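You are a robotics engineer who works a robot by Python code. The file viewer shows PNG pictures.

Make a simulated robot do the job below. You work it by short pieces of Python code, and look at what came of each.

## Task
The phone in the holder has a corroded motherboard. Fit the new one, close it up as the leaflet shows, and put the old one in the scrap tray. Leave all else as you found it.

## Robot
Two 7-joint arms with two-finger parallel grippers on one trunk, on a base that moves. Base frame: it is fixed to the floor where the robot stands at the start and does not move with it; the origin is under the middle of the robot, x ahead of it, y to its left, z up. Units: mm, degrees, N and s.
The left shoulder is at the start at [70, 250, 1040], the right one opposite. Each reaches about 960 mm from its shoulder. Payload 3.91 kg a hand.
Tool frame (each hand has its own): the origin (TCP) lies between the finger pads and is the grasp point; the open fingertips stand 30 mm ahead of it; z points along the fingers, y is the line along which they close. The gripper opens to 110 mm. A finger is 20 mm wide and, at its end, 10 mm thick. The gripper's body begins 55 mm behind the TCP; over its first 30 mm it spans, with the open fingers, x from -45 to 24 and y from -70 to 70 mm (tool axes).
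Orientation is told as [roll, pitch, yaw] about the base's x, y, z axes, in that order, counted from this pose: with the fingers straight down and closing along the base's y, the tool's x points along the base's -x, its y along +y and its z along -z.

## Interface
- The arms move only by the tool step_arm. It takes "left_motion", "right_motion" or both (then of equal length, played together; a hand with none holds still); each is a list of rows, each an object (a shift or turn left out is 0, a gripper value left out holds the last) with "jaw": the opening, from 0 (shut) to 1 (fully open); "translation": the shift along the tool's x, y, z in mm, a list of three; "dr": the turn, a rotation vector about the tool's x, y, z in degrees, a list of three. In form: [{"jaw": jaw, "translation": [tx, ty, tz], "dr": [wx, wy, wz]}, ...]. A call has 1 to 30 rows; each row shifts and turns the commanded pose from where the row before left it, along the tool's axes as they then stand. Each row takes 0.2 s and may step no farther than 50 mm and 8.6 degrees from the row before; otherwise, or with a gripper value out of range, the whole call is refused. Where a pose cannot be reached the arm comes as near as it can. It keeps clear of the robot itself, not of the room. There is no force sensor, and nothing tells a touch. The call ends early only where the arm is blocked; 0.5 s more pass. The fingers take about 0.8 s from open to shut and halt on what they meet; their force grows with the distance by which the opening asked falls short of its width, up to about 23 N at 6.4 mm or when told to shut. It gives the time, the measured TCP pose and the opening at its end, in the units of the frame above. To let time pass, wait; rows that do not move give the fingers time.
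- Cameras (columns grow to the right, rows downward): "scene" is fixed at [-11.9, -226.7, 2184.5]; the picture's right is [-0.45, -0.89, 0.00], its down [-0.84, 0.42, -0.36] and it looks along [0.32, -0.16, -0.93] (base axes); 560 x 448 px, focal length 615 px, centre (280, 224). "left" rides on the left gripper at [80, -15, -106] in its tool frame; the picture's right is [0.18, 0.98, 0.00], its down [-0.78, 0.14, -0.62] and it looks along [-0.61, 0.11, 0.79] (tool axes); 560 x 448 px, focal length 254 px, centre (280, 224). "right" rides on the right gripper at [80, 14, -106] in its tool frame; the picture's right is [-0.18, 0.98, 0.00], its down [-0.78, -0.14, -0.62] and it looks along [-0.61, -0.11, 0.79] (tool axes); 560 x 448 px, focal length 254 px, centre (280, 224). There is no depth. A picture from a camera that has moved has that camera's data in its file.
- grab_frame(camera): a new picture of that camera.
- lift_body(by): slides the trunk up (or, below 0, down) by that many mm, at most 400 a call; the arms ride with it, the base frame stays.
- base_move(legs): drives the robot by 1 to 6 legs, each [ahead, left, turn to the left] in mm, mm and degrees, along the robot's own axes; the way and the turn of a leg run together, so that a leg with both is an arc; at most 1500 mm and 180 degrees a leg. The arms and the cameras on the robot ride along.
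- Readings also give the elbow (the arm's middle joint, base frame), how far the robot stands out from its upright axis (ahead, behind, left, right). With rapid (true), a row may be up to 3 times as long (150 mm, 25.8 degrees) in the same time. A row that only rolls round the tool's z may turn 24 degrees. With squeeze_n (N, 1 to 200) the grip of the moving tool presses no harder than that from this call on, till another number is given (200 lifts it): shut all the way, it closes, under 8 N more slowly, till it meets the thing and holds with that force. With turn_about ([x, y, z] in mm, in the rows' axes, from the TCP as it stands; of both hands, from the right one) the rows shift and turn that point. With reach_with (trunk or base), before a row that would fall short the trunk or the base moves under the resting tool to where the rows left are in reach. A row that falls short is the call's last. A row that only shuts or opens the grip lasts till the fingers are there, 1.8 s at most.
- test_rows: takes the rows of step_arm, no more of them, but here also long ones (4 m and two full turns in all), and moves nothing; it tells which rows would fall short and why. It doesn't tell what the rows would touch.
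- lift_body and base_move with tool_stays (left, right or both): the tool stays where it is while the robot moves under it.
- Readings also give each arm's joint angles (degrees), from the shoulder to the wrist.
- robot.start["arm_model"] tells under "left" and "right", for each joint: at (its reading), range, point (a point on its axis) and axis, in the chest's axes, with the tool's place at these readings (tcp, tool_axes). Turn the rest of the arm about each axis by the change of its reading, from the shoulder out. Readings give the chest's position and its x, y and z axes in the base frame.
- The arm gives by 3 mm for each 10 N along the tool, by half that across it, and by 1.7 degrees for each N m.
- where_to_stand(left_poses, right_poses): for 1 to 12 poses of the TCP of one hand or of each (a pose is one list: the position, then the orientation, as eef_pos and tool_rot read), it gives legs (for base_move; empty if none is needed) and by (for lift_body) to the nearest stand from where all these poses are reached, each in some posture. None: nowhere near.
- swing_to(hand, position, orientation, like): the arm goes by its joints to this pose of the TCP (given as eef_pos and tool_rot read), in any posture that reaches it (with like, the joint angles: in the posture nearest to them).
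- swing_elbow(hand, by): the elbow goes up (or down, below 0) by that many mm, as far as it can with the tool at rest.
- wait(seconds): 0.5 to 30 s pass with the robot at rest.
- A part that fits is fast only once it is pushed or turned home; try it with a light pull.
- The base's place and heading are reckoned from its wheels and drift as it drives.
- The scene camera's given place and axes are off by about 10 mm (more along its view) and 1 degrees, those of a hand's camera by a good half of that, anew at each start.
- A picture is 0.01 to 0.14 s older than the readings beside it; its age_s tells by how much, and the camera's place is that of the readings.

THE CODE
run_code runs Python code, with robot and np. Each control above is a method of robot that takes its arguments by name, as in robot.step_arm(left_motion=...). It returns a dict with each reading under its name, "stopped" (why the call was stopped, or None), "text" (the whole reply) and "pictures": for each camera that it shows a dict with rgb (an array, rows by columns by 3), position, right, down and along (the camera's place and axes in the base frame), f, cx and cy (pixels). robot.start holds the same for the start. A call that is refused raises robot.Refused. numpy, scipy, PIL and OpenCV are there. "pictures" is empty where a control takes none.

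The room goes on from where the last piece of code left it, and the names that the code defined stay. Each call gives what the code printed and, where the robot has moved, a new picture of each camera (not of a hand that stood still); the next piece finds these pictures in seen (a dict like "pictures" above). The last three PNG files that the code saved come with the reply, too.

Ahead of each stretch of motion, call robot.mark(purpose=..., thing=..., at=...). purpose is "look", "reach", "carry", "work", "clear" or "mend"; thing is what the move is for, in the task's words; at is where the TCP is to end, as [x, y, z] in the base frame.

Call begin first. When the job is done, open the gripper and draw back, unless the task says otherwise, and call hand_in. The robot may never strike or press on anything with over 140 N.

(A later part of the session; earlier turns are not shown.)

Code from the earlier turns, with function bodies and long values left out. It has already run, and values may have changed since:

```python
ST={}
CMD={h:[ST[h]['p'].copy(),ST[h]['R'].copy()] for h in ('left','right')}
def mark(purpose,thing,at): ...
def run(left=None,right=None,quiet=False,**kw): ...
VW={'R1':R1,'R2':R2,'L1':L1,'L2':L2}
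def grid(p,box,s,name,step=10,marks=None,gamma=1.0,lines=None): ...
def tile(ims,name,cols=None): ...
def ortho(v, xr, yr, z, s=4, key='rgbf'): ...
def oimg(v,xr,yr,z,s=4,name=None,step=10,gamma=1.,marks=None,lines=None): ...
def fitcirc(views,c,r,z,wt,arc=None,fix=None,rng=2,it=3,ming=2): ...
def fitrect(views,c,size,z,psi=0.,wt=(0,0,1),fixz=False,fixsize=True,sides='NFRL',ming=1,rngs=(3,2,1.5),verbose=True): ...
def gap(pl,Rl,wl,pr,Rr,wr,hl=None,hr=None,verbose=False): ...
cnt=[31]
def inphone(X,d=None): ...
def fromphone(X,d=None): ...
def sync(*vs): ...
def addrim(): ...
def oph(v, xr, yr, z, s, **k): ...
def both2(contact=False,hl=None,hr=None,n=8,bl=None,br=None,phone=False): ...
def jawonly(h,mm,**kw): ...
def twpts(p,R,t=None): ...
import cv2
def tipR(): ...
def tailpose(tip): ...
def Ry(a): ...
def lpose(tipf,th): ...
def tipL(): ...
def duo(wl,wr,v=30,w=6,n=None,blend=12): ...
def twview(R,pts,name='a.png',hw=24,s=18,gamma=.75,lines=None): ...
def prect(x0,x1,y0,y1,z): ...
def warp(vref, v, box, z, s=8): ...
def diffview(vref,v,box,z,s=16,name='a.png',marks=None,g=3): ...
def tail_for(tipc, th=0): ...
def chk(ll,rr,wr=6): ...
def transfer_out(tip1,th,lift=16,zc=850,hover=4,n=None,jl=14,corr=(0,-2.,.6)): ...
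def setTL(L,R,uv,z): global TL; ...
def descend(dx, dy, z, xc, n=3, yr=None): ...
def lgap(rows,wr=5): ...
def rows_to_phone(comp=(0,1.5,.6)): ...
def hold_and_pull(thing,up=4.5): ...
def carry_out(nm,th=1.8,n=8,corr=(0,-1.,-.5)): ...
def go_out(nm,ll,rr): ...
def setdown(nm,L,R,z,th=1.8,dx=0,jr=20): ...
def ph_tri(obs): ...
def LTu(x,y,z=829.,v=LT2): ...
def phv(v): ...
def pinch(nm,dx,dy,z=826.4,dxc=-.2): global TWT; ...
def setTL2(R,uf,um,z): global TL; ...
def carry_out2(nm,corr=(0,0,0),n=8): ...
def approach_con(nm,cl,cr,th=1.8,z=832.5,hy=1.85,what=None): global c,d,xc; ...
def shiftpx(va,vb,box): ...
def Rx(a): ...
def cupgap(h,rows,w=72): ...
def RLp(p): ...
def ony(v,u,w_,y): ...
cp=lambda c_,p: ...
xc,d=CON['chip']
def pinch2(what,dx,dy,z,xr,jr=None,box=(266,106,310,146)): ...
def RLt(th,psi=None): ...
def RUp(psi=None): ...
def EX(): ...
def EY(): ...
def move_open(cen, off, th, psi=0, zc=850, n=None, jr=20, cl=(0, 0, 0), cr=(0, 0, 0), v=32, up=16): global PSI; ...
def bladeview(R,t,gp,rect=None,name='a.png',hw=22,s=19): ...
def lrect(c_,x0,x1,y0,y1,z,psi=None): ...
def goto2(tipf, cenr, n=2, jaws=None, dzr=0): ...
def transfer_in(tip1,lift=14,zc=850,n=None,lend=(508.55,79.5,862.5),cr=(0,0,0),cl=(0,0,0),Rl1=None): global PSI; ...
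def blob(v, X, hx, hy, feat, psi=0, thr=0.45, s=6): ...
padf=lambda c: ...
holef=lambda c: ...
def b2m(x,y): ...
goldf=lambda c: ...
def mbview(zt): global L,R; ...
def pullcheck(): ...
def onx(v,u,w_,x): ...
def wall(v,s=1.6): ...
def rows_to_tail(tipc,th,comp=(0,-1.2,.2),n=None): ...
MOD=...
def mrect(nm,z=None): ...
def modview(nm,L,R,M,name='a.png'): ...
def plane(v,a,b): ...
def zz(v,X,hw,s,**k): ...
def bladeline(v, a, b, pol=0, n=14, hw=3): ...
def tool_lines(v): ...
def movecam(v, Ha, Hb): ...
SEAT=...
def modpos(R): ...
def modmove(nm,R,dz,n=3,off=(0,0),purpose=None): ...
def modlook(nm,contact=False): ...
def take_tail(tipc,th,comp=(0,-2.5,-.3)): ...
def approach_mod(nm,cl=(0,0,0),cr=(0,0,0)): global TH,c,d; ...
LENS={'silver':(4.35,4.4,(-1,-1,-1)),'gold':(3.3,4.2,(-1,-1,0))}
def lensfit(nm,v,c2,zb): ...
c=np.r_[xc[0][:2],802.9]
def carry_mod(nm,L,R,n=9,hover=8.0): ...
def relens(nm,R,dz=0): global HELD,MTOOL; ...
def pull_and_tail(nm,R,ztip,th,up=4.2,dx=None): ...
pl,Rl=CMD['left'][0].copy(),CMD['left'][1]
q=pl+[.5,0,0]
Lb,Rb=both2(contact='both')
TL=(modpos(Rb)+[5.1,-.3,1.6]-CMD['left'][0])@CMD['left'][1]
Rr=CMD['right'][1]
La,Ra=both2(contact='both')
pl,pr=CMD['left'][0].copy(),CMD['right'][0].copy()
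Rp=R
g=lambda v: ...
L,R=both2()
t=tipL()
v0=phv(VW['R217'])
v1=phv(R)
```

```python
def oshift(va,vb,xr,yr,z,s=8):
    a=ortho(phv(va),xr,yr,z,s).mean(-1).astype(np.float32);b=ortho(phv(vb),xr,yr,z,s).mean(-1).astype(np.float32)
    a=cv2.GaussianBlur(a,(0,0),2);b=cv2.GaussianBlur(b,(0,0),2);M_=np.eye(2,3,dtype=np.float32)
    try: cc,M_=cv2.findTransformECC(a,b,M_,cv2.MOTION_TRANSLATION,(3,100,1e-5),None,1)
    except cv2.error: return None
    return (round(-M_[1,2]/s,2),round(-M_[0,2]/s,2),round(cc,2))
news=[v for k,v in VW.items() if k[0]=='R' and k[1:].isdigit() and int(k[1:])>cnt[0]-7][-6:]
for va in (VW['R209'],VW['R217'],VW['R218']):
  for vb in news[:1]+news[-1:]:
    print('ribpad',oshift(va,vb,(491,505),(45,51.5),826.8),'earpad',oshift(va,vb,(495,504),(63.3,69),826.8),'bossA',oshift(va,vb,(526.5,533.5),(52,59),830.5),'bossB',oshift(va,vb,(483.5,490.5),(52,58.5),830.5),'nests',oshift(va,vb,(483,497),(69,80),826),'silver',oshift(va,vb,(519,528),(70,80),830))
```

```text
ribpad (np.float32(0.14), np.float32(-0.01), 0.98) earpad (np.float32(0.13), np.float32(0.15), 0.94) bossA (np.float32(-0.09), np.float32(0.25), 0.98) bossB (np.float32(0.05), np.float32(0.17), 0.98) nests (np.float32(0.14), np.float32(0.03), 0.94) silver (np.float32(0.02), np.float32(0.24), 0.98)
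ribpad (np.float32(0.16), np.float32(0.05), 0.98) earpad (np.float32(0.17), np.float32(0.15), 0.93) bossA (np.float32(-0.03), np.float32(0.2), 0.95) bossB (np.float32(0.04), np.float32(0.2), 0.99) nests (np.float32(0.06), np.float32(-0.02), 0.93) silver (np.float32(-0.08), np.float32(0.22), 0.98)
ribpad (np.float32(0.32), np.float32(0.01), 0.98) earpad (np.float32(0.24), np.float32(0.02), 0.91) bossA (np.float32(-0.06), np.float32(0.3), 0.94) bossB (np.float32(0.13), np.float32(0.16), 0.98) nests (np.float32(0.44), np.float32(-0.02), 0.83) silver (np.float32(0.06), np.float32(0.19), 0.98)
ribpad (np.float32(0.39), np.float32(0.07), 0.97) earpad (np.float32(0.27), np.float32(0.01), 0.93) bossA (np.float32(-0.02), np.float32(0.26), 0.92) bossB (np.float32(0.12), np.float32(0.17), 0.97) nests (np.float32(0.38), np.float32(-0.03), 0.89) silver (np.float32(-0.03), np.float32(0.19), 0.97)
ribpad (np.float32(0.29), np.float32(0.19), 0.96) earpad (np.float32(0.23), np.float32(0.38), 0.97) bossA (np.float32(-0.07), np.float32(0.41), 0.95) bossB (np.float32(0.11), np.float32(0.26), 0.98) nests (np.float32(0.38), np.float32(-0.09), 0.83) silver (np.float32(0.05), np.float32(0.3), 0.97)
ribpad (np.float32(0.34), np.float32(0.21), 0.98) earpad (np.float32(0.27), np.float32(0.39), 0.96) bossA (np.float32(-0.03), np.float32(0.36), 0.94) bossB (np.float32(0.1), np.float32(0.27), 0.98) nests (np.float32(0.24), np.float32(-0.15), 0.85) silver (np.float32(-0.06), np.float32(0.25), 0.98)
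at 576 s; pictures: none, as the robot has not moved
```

```python
setTL2(R,(277.0,116.6),(298.8,112.7),828.9)
L,R=approach_mod('ear')
```

```text
fixed [518.11  74.74 828.9 ] from moving [518.24  74.72 829.  ] TL [99.24 -1.34 92.24] tail [513.44  72.63 937.63]
[19, 18, 18, 18, 18, 18] [array([515.,  80., 841.]), array([503., 102., 849.]), array([488., 128., 847.]), array([474., 153., 843.]), array([467., 167., 824.]), array([465., 170., 809.])]
L [457.36 185.85 942.95] [  6.52 -53.85 -95.48] 9 R [459.43 153.58 885.48] [ -0.03 -34.91  90.  ] 17 PD [ 0.32 -0.09  0.16] ['roxF', 'rixN', 'riyL', 'royL']
arrive [-0.26 -0.61 -0.46] [ 0.47  1.7  -0.65]
tip rel [ 5.91 -0.61  5.74] want x 5.875 right [0.47 1.7  5.55]
at 578 s; pictures: scene, right, left, a.png
```

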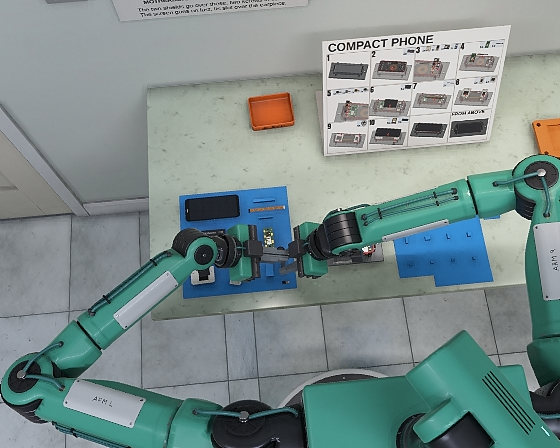

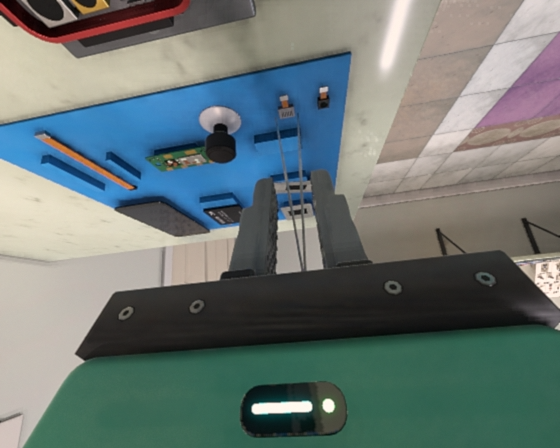

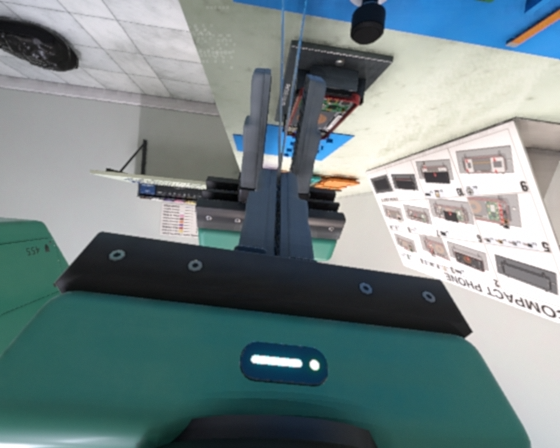

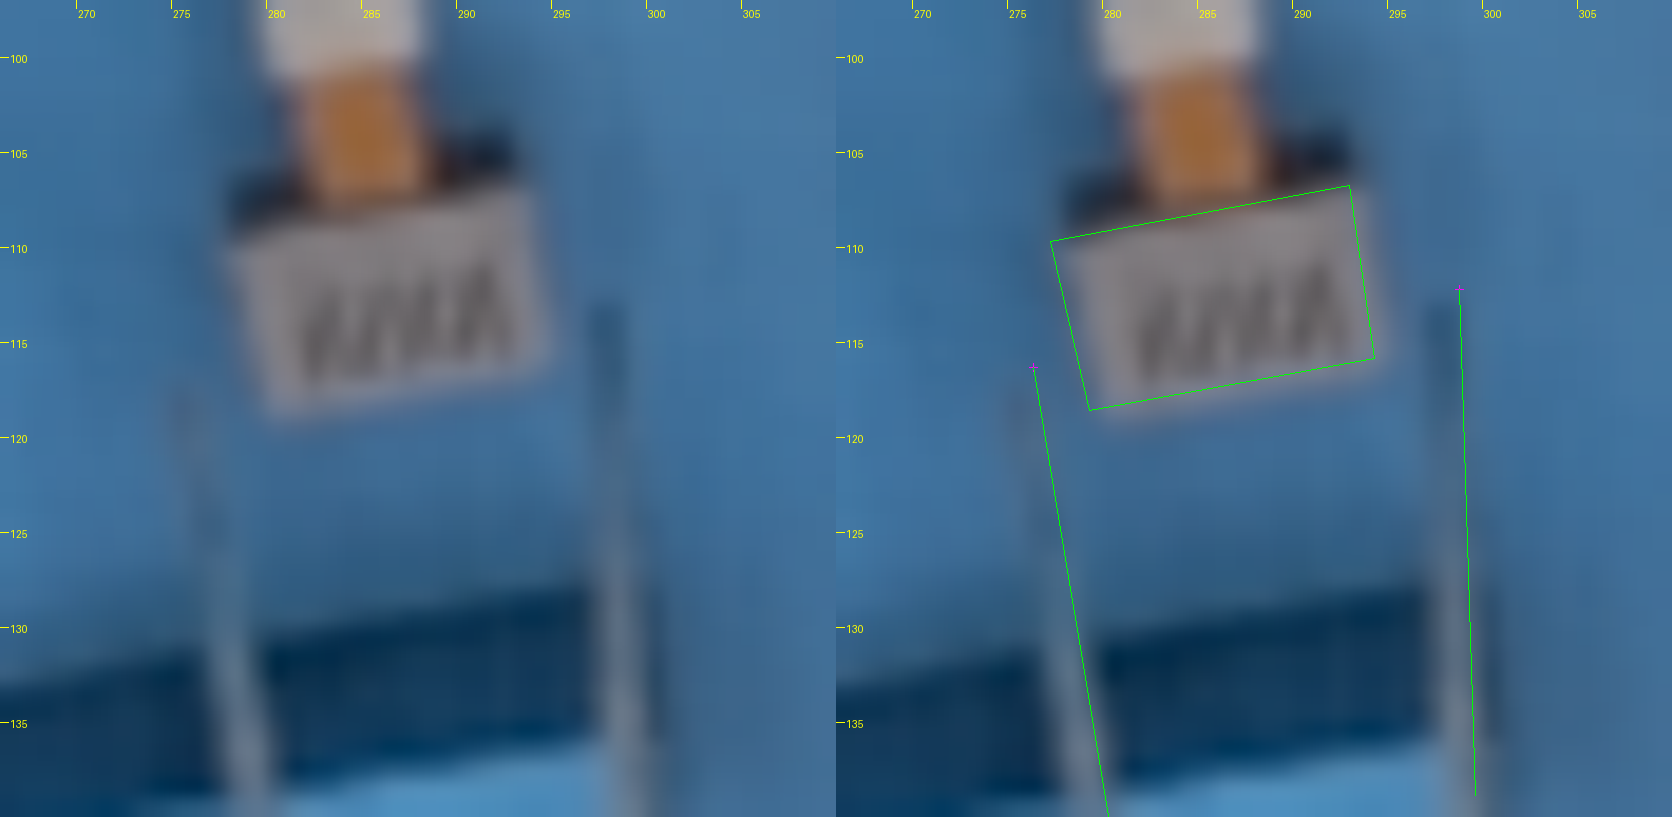

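```python
def lensfit(nm,v,c2,zb):
    if nm in LENS:
        r,h,wt=LENS[nm];return fitcirc([v],c2,r,zb+h,wt,fix={3:zb+h})
    m=MOD[nm];x=fitrect([v],c2,m['s'],zb+m['h'],wt=(1,0,0),fixz=True,rngs=(2,1.5,1.2),verbose=False);return x,0,0
for k in ('R192','R201'): print(k,lensfit('ear',phv(VW[k]),(499.85,76.7),825.8))
xc=lensfit('ear',R,c[:2],802.9);print(xc);c=np.r_[xc[0][:2],802.9]
setTL2(R,(275.6,117),(298,113),tipL()[2])
t=tipL();print(t-c)
L,R=pinch2('earpiece',c[0]+d/2+.3-t[0],c[1]-.3-t[1],805.05,c[0],box=(264,100,308,140))
xc=lensfit('ear',R,c[:2],802.9);print(xc)
HELD=R;MTOOL=(np.r_[xc[0][:2],802.9]-R['H'][0])@R['H'][1];print(MTOOL)
```

```text
R192 (array([499.85,  76.86, 829.  ,   1.11,  10.35,   8.6 ]), 0, 0)
R201 (array([499.86,  76.83, 829.  ,  -2.74,  10.35,   8.6 ]), 0, 0)
(array([458.78, 170.72, 806.1 ,  -2.66,  10.35,   8.6 ]), 0, 0)
fixed [465.3  170.01 808.64] from moving [465.22 170.02 808.74] TL [99.49 -0.75 91.86] tail [459.02 167.46 917.28]
[ 6.48 -0.7   5.79]
L [456.71 187.44 939.6 ] [  6.5  -53.78 -95.5 ] 9 R [457.87 151.56 882.93] [ -0.11 -34.92  90.08] 17 PD [ 0.37 -0.1   0.16] ['roxF', 'rixN', 'riyL', 'royL']
tip [464.89 171.68 805.35] lag [0.35 1.19 0.29] [457.78 169.74 805.86]
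right jaw 0 w 5.7 dt 0.6
L [456.44 187.6  939.3 ] [  6.45 -53.76 -95.42] 9 R [458.35 151.43 882.91] [ -0.04 -34.82  90.01] 17 PD [ 0.27 -0.09  0.16] ['roxF', 'riyL', 'royL']
[464.57 171.9  805.04] [458.19 169.49 805.82]
(array([458.83, 171.46, 806.1 ,  -3.72,  10.35,   8.6 ]), 0, 0)
[29.24 -0.43 77.12]
at 579 s; pictures: scene, right, left, a.png
```

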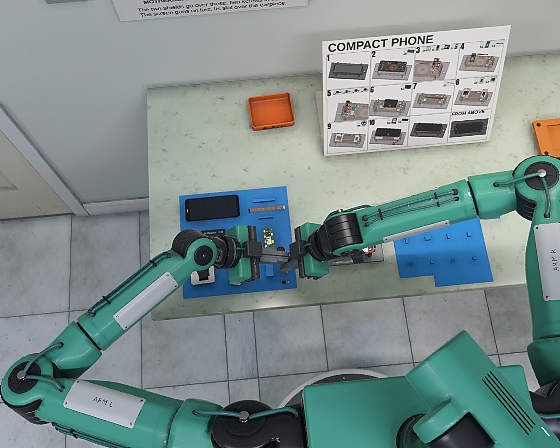

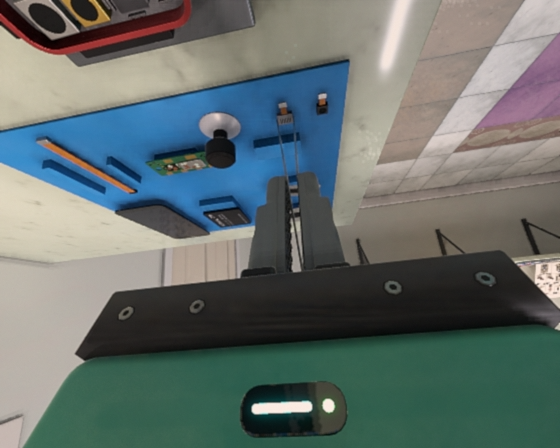

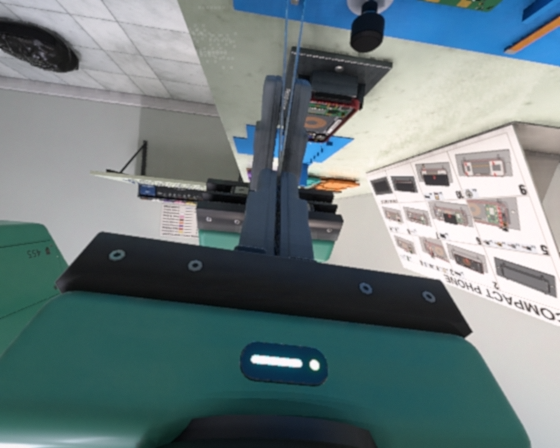

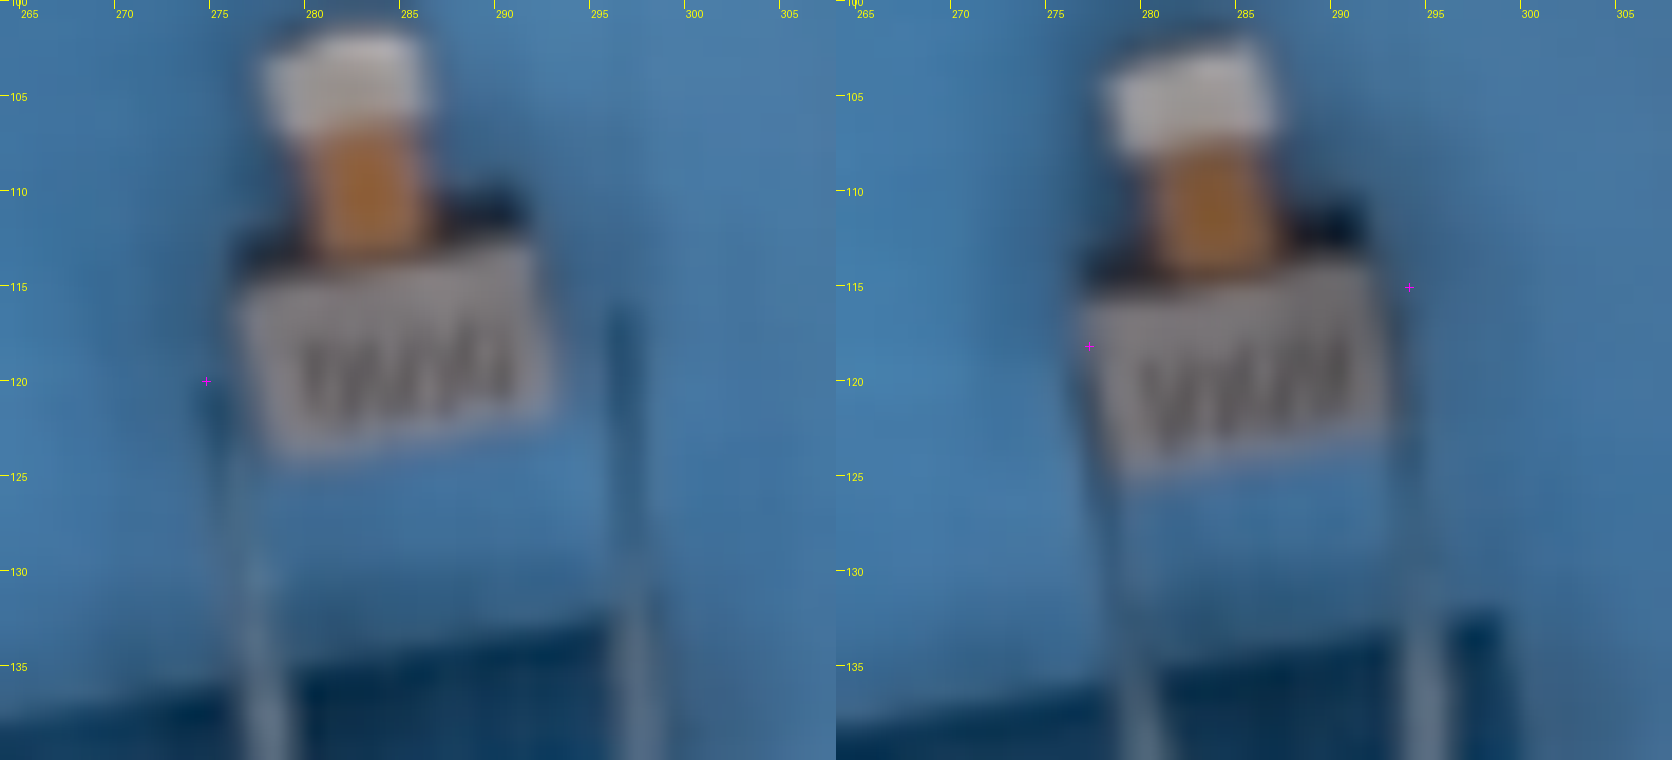

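```python
SEAT['ear']=np.array([499.85,76.95,825.7])
ll,rr=carry_mod('ear',L,R)
mark('carry','earpiece, to its nest in the phone',rr[-1][0])
run(left=ll,right=rr,quiet=True)
L,R=modlook('ear')
M=modpos(R);print(lensfit('ear',R,M[:2],M[2]),M)
```

```text
11 [19, 19, 18, 20, 30, 29, 24, 19, 20, 21, 21] step 37.94777662509529 cup 34.9 31.2
L [508.78  84.3  863.76] [  0.28 -53.88 -90.42] 6 R [499.52  56.37 913.7 ] [  0.02 -34.92  90.11] 11 PD [0.14 0.06 0.18] ['roxN', 'roxN', 'roxF', 'royL']
w 5.7 lag [-0.51 -0.58  0.35] rel seat [ 0.08 -0.43  8.02] (array([1.44, 0.23], dtype=float32), 0.733)
(array([499.87,  75.88, 836.92,  -1.6 ,  10.35,   8.6 ]), 0, 0) [499.89  76.55 833.72]
at 582 s; pictures: scene, right, left, a.png
```

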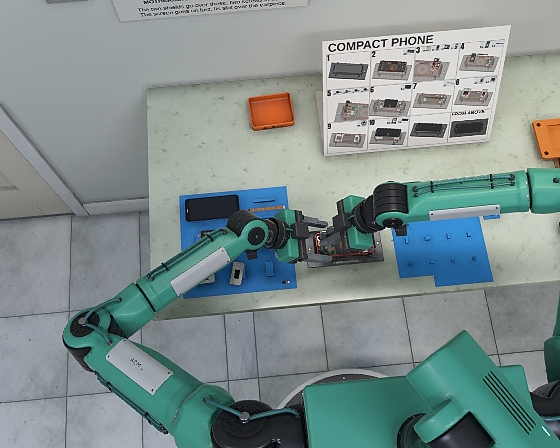

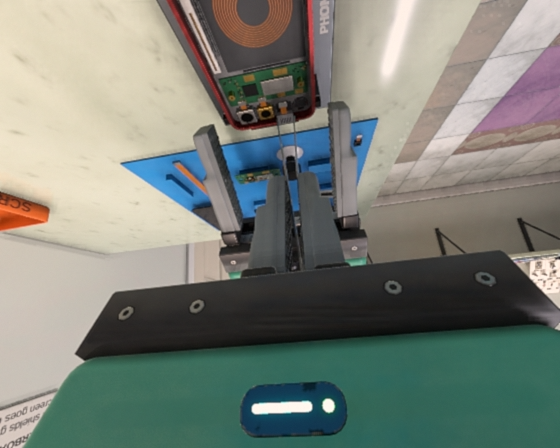

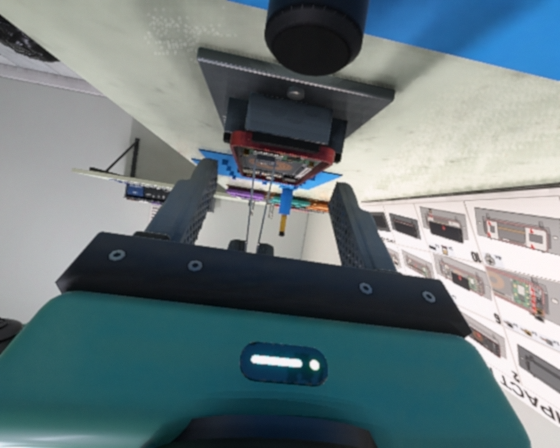

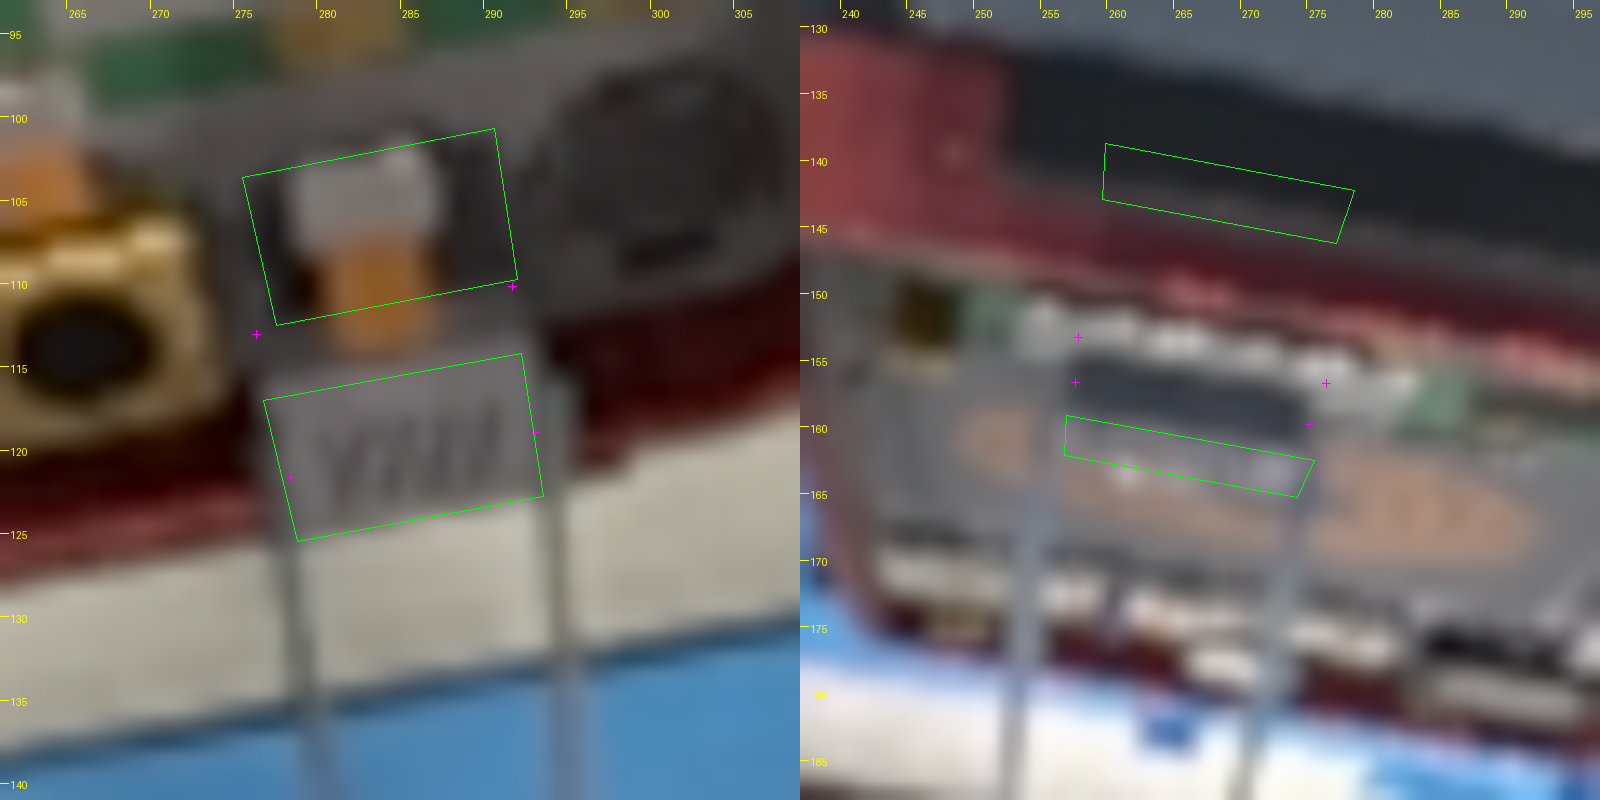

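```python
relens('ear',R)
sync(L,R)
modmove('ear',R,1.8,off=(0,.1))
L,R=modlook('ear');relens('ear',R)
tile([oph(VW['R192'],(490,520),(58,86),829,24,step=5,gamma=.7,lines=[mrect('ear')]),oph(R,(490,520),(58,86),inphone(modpos(R))[2]+3.3,24,step=5,gamma=.7,lines=[mrect('ear')])],'b.png')
```

```text
lens shift [-0.02 -0.67  0.  ] (0, 0)
rel seat [ 0.06 -1.1   8.02]
L [508.92  84.44 864.1 ] [  0.29 -53.86 -90.43] 6 R [499.8   56.52 908.31] [  0.03 -34.9   90.12] 11 PD [0.15 0.05 0.18] ['roxN', 'roxN', 'roxF', 'royL']
w 5.7 lag [ 0.34 -1.05  0.83] rel seat [ 0.3  -0.98  2.63] None
lens shift [0.02 0.29 0.  ] (0, 0)
rel seat [ 0.32 -0.69  2.63]
at 583 s; pictures: scene, right, a.png, b.png
```

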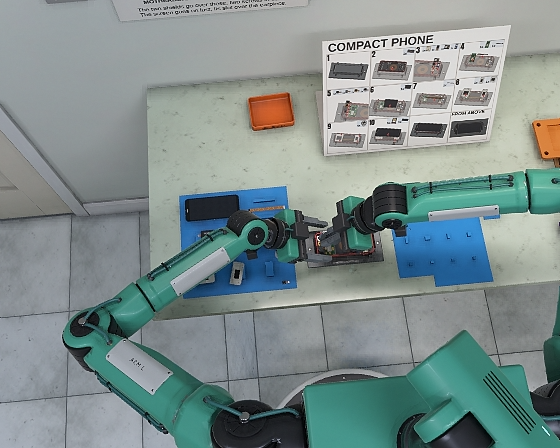

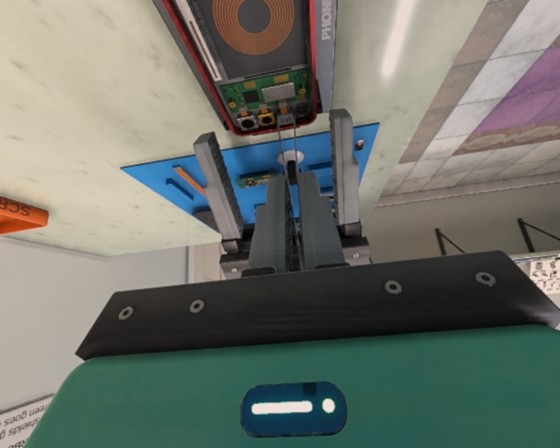

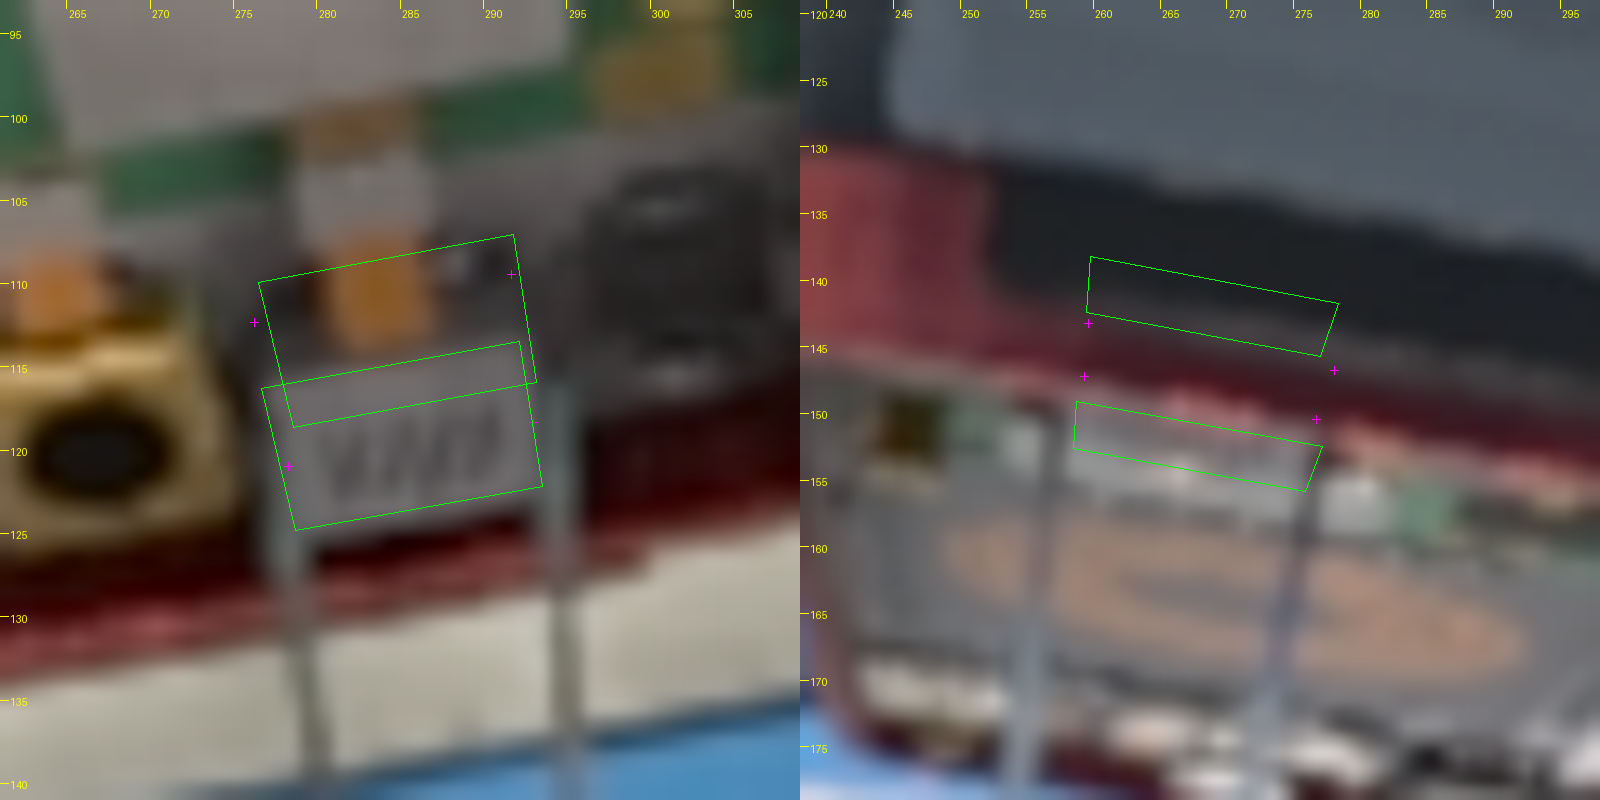

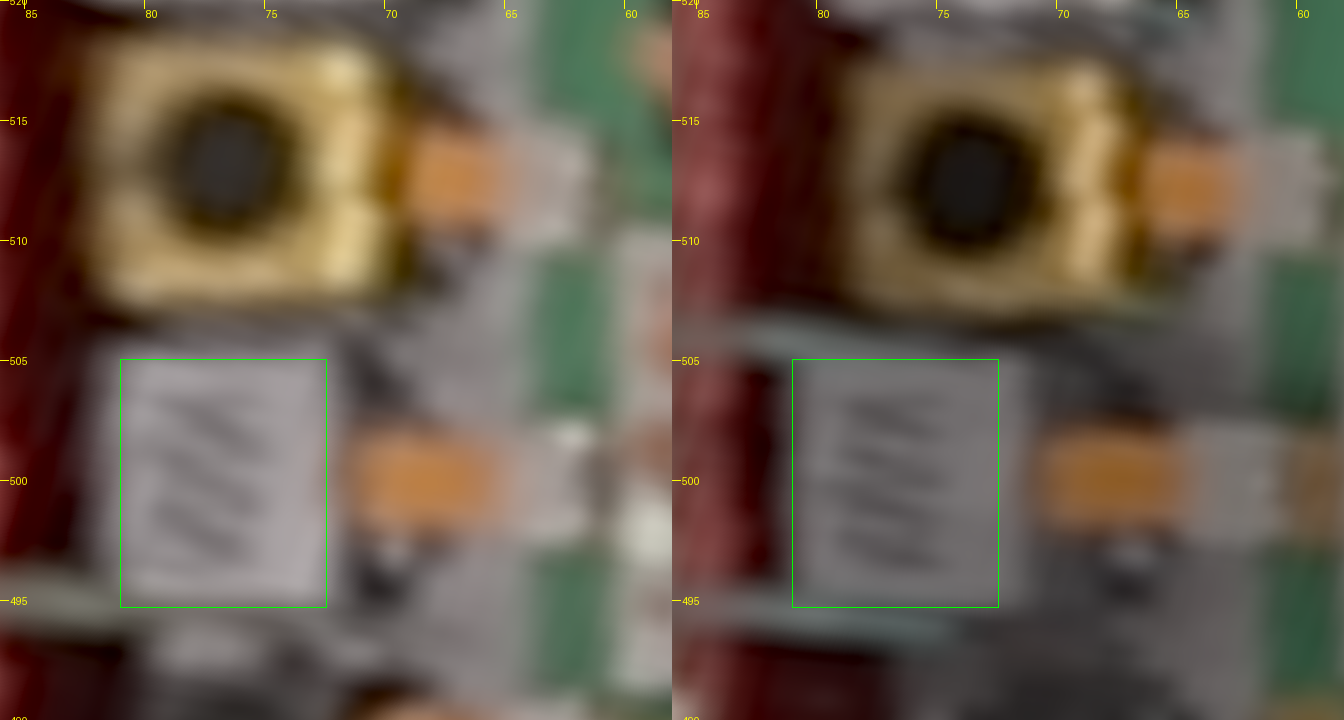

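```python
sync(L,R)
M=modpos(R);e=fromphone(SEAT['ear']+[.05,.1,0])-M;p0=CMD['right'][0].copy();Rr=CMD['right'][1]
mark('work','earpiece, pushed home',p0+e)
run(right=[(p0+np.r_[e[:2],dz],Rr,None) for dz in (-.3,-1.2,e[2],e[2]-1.8,e[2]-3.3,e[2]-3.3)],quiet=True)
L,R=modlook('ear',contact=True)
print(lensfit('ear',phv(R),(499.85,76.9),825.8),'seated was 499.85,76.85')
```

```text
L [508.55  84.27 864.33] [  0.32 -53.85 -90.46] 6 R [499.72  57.68 905.79] [ -0.15 -35.09  90.2 ] 11 PD [0.2  0.1  0.17] ['roxN', 'roxN', 'roxF', 'royL']
w 5.7 lag [0.2  0.37 3.4 ] rel seat [0.41 0.68 0.17] (array([ 0.95, -0.83], dtype=float32), 0.964)
(array([499.85,  76.93, 829.  ,  -1.32,  10.35,   8.6 ]), 0, 0) seated was 499.85,76.85
at 584 s; pictures: scene, a.png
```

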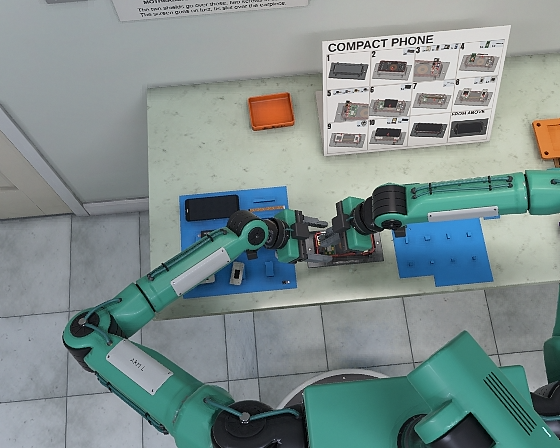

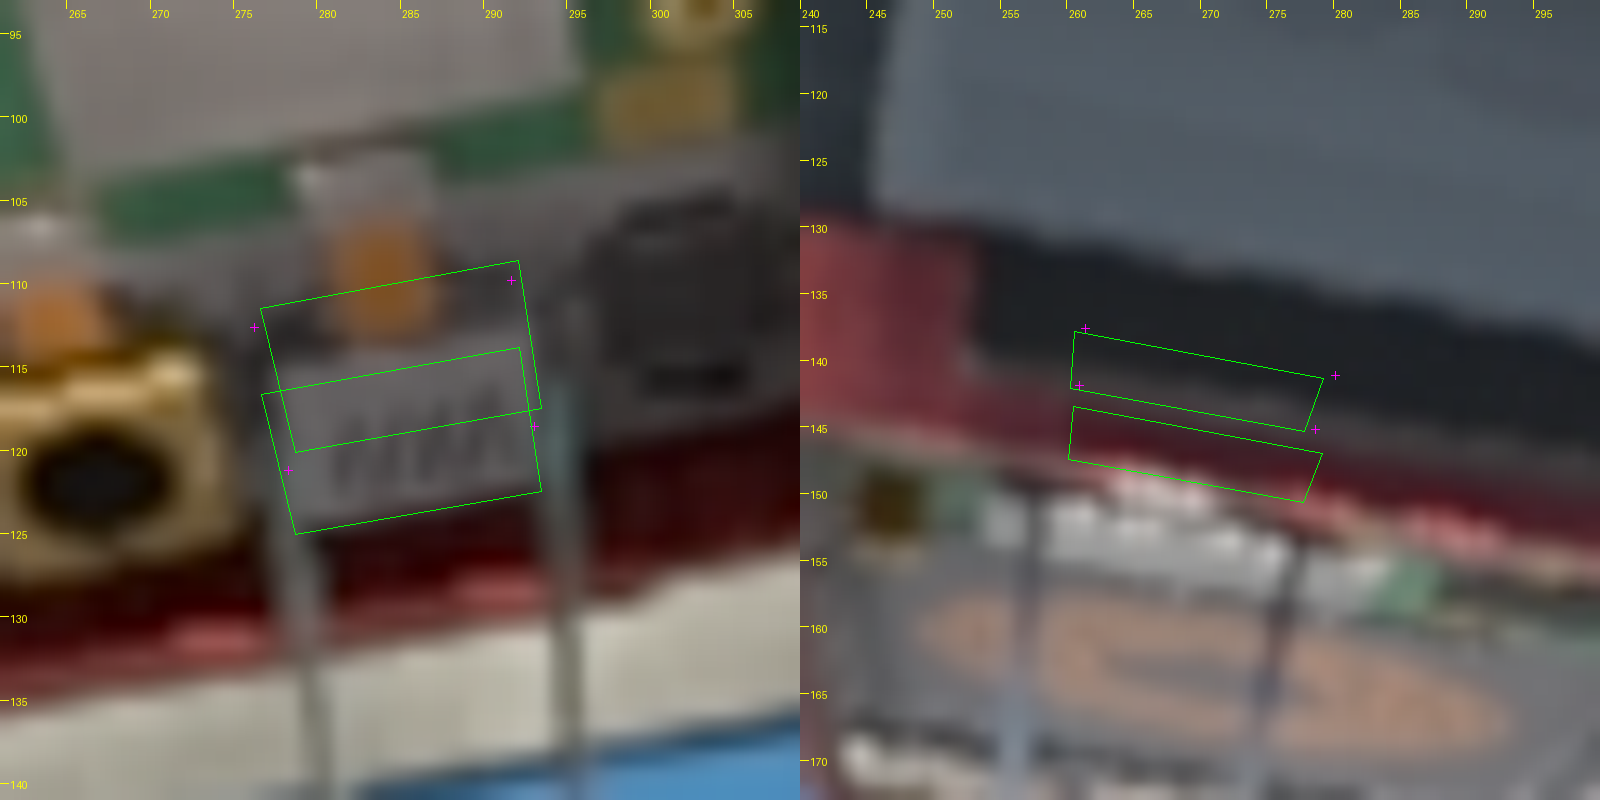

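```python
relens('ear',R,-.1)
sync(L);Rp=R
def pull_and_tail(nm,R,ztip,th,up=4.2,dx=None,name='c.png'):
    M=modpos(R);Mt=(M-R['H'][0])@R['H'][1];dx=2*(Mt[1]+.1)+.4 if dx is None else dx
    tipc=M+[dx,0,ztip];ll=rows_to_tail(tipc,th,comp=(0,-3,-.3));pr=CMD['right'][0].copy();Rr=CMD['right'][1]
    rr=[(pr+[0,0,up*f],Rr,None) for f in (.3,.6,.85,1)]
    print([round(gap(a[0],a[1],a[2],pr+[0,0,up],Rr,7)) for a in ll])
    mark('work','light pull on the %s; left to the tweezers\' tail'%nm,rr[-1][0])
    run(left=ll,right=rr,quiet=True)
    La,Ra=both2(contact='right');print('arrive',La['H'][0]-CMD['left'][0],'right rose',Ra['H'][0]-R['H'][0])
    print('part',shiftpx(R,Ra,(280,104,293,125)),'neighbour',shiftpx(R,Ra,(256,110,276,130)),'gold',lensfit('gold',phv(Ra),(512.7,76),825.8)[0][:2])
    tile([grid(v,(236,86,326,166),6.2,None,step=10,gamma=.7) for v in (R,Ra)]+[grid(La,(250,140,330,220),6.2,None,step=10,gamma=.55)],name)
    return La,Ra
La,Ra=pull_and_tail('earpiece',R,2.1,3.2,up=5.8,name='f.png')
```

```text
lens shift [-0.05 -0.63 -0.1 ] (0, 0)
rel seat [0.36 0.05 0.07]
[16, 17, 12, 18, 24, 19]
L [498.32  92.45 963.96] [  5.44 -53.95 -94.37] 5 R [500.22  58.35 906.96] [ -0.02 -34.86  90.09] 12 PD [0.34 0.   0.15] ['roxN', 'roxF', 'roxN', 'roxF']
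arrive [-0.3  -0.02 -0.3 ] right rose [0.5  0.68 1.18]
part (array([0.27, 0.39], dtype=float32), 0.942) neighbour (array([0.12, 0.08], dtype=float32), 0.935) gold [512.93  77.06]
at 586 s; pictures: scene, left, f.png
```

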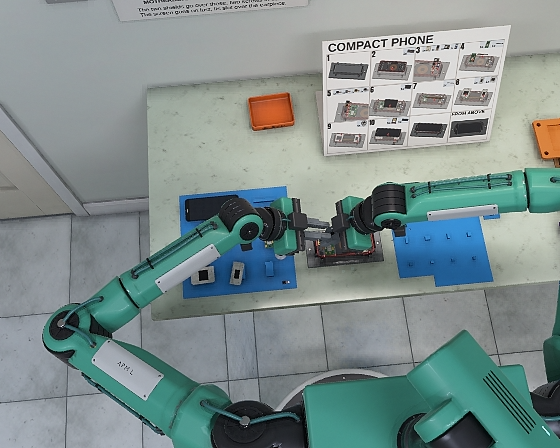

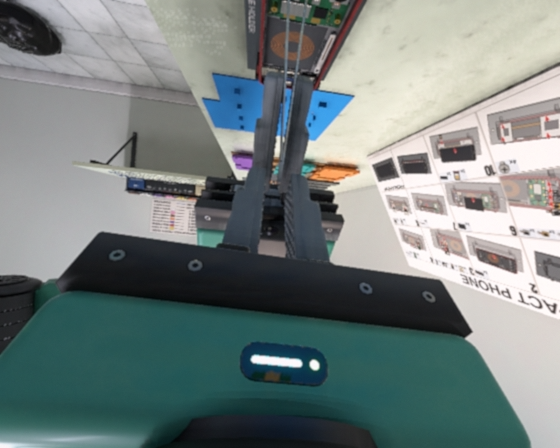

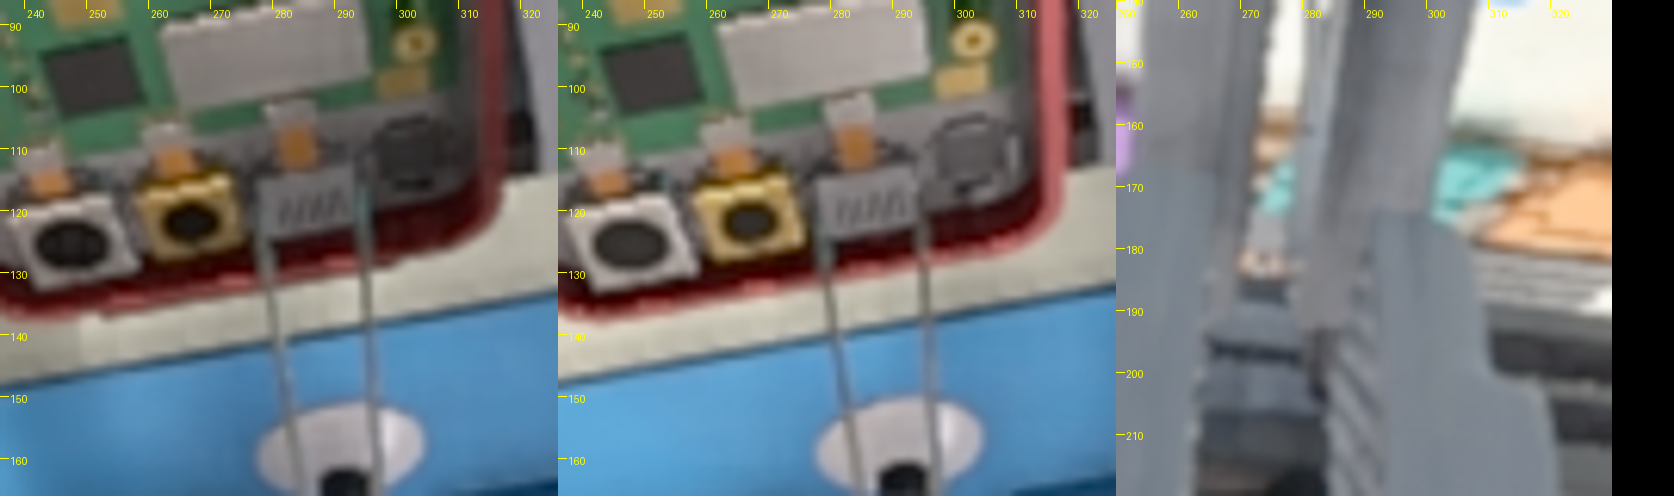

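```python
def release(nm,La,Ra,dxl,down,hw,ztip,yoff=0,jr=20):
    global TL
    sync(La,Ra)
    pl,Rl=CMD['left'][0].copy(),CMD['left'][1];q=pl+[dxl,0,0];pr,Rr=CMD['right'][0].copy(),CMD['right'][1]
    mark('clear',nm+', let go',pr)
    run(left=[(q,Rl,12),(q,Rl,8),(q,Rl,0),(q,Rl,0)],right=[(pr+[0,0,-down*f],Rr,None) for f in (.6,1)],quiet=True);print('tail w',ST['left']['w'])
    assert .5<ST['left']['w']<2.5
    Lb,Rb=both2(contact='both');sync(Lb,Rb)
    TL=(modpos(Rb)+[hw,yoff,ztip]-CMD['left'][0])@CMD['left'][1];print(TL,tipL())
    jawonly('right',jr)
    L,R=both2();sync(L,R);t=tipL();print(t);bladeview(R,t,13.8,name='b.png')
    return L,R
L,R=release('earpiece',La,Ra,1.0,2.2,5.2,2.1,.4)
print(g(R),lensfit('ear',phv(R),(499.85,76.9),825.8))
```

```text
tail w 1.1
L [499.91  91.39 964.51] [  5.36 -53.87 -94.61] 5 R [500.33  57.64 905.89] [ -0.05 -34.89  90.03] 14 PD [ 0.16 -0.05  0.27] ['roxN', 'roxF', 'roxN', 'roxF', 'royL']
[102.24  -1.57  91.89] [505.98  77.15 827.91]
right jaw 20 w 19.5 dt 0.7
L [499.9   91.59 964.47] [  5.39 -53.84 -94.51] 7 R [499.05  58.7  905.96] [ -0.02 -34.83  90.02] 15 PD [ 0.18 -0.03  0.26] ['roxN', 'roxF', 'royR', 'roxN', 'roxF', 'royL']
[505.96  77.35 827.87]
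(array([512.59,  75.22]), array([525.88,  75.31])) (array([499.85,  76.96, 829.  ,  -0.86,  10.35,   8.6 ]), 0, 0)
at 588 s; pictures: scene, right, left, b.png
```

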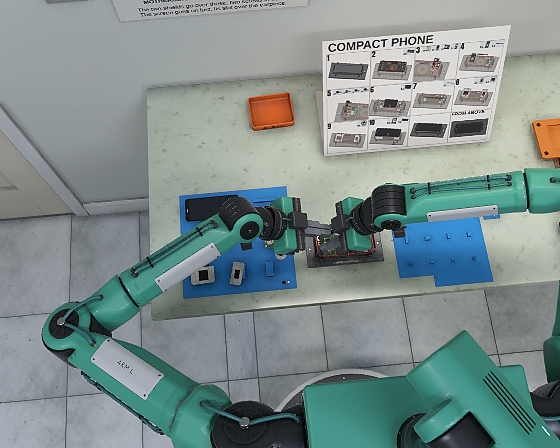

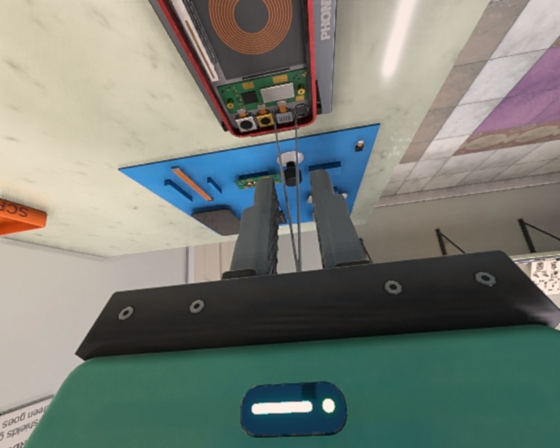

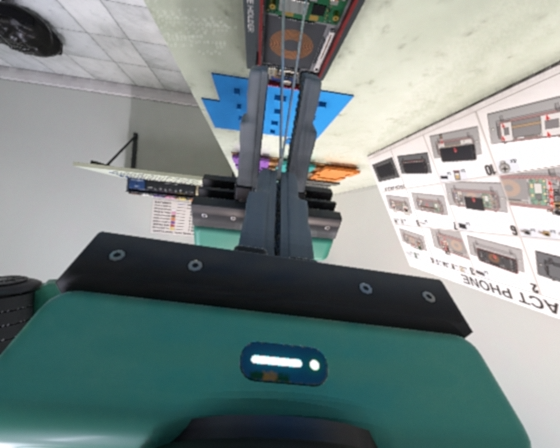

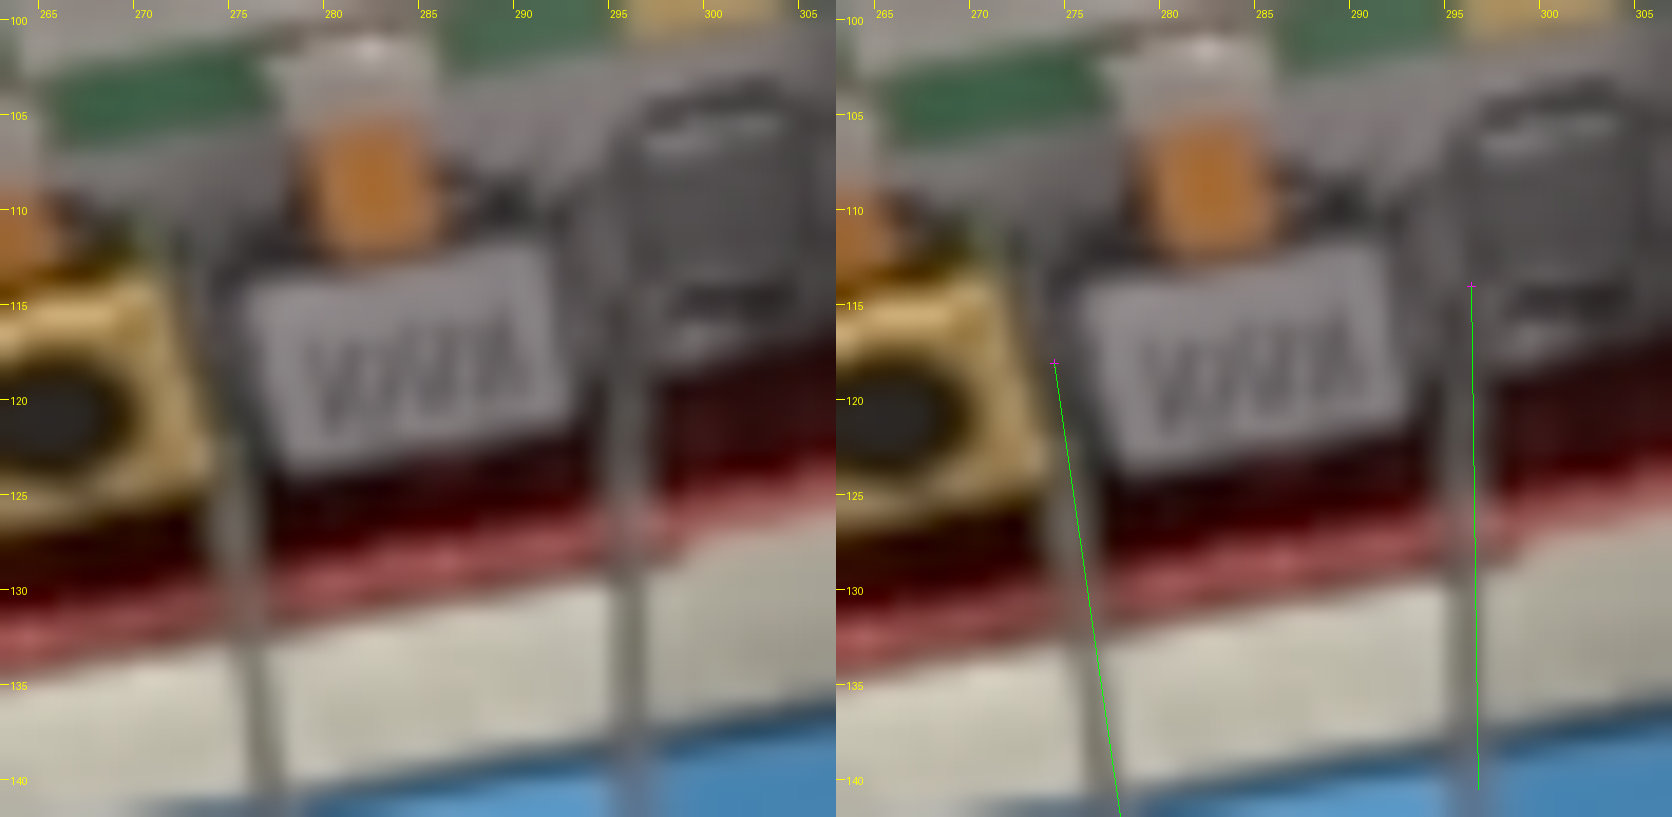

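```python
L,R=approach_mod('black',cl=(0,.5,.4),cr=(-.4,-1.2,.6))
```

```text
[16, 16, 16, 16, 16, 16] [array([502.,  83., 840.]), array([487., 104., 849.]), array([469., 128., 847.]), array([451., 153., 843.]), array([441., 166., 824.]), array([439., 169., 810.])]
L [434.91 183.22 945.25] [  5.68 -53.88 -94.68] 7 R [435.11 149.64 885.96] [ -0.06 -34.84  89.94] 14 PD [ 0.33 -0.18  0.2 ] ['roxF', 'rixN', 'riyL', 'royL']
arrive [ 1.6  -0.24 -0.97] [ 1.22  0.42 -0.88]
tip rel [6.6  0.26 5.73] want x 4.7 right [ 0.82 -0.78  6.02]
at 590 s; pictures: scene, right, left, a.png
```

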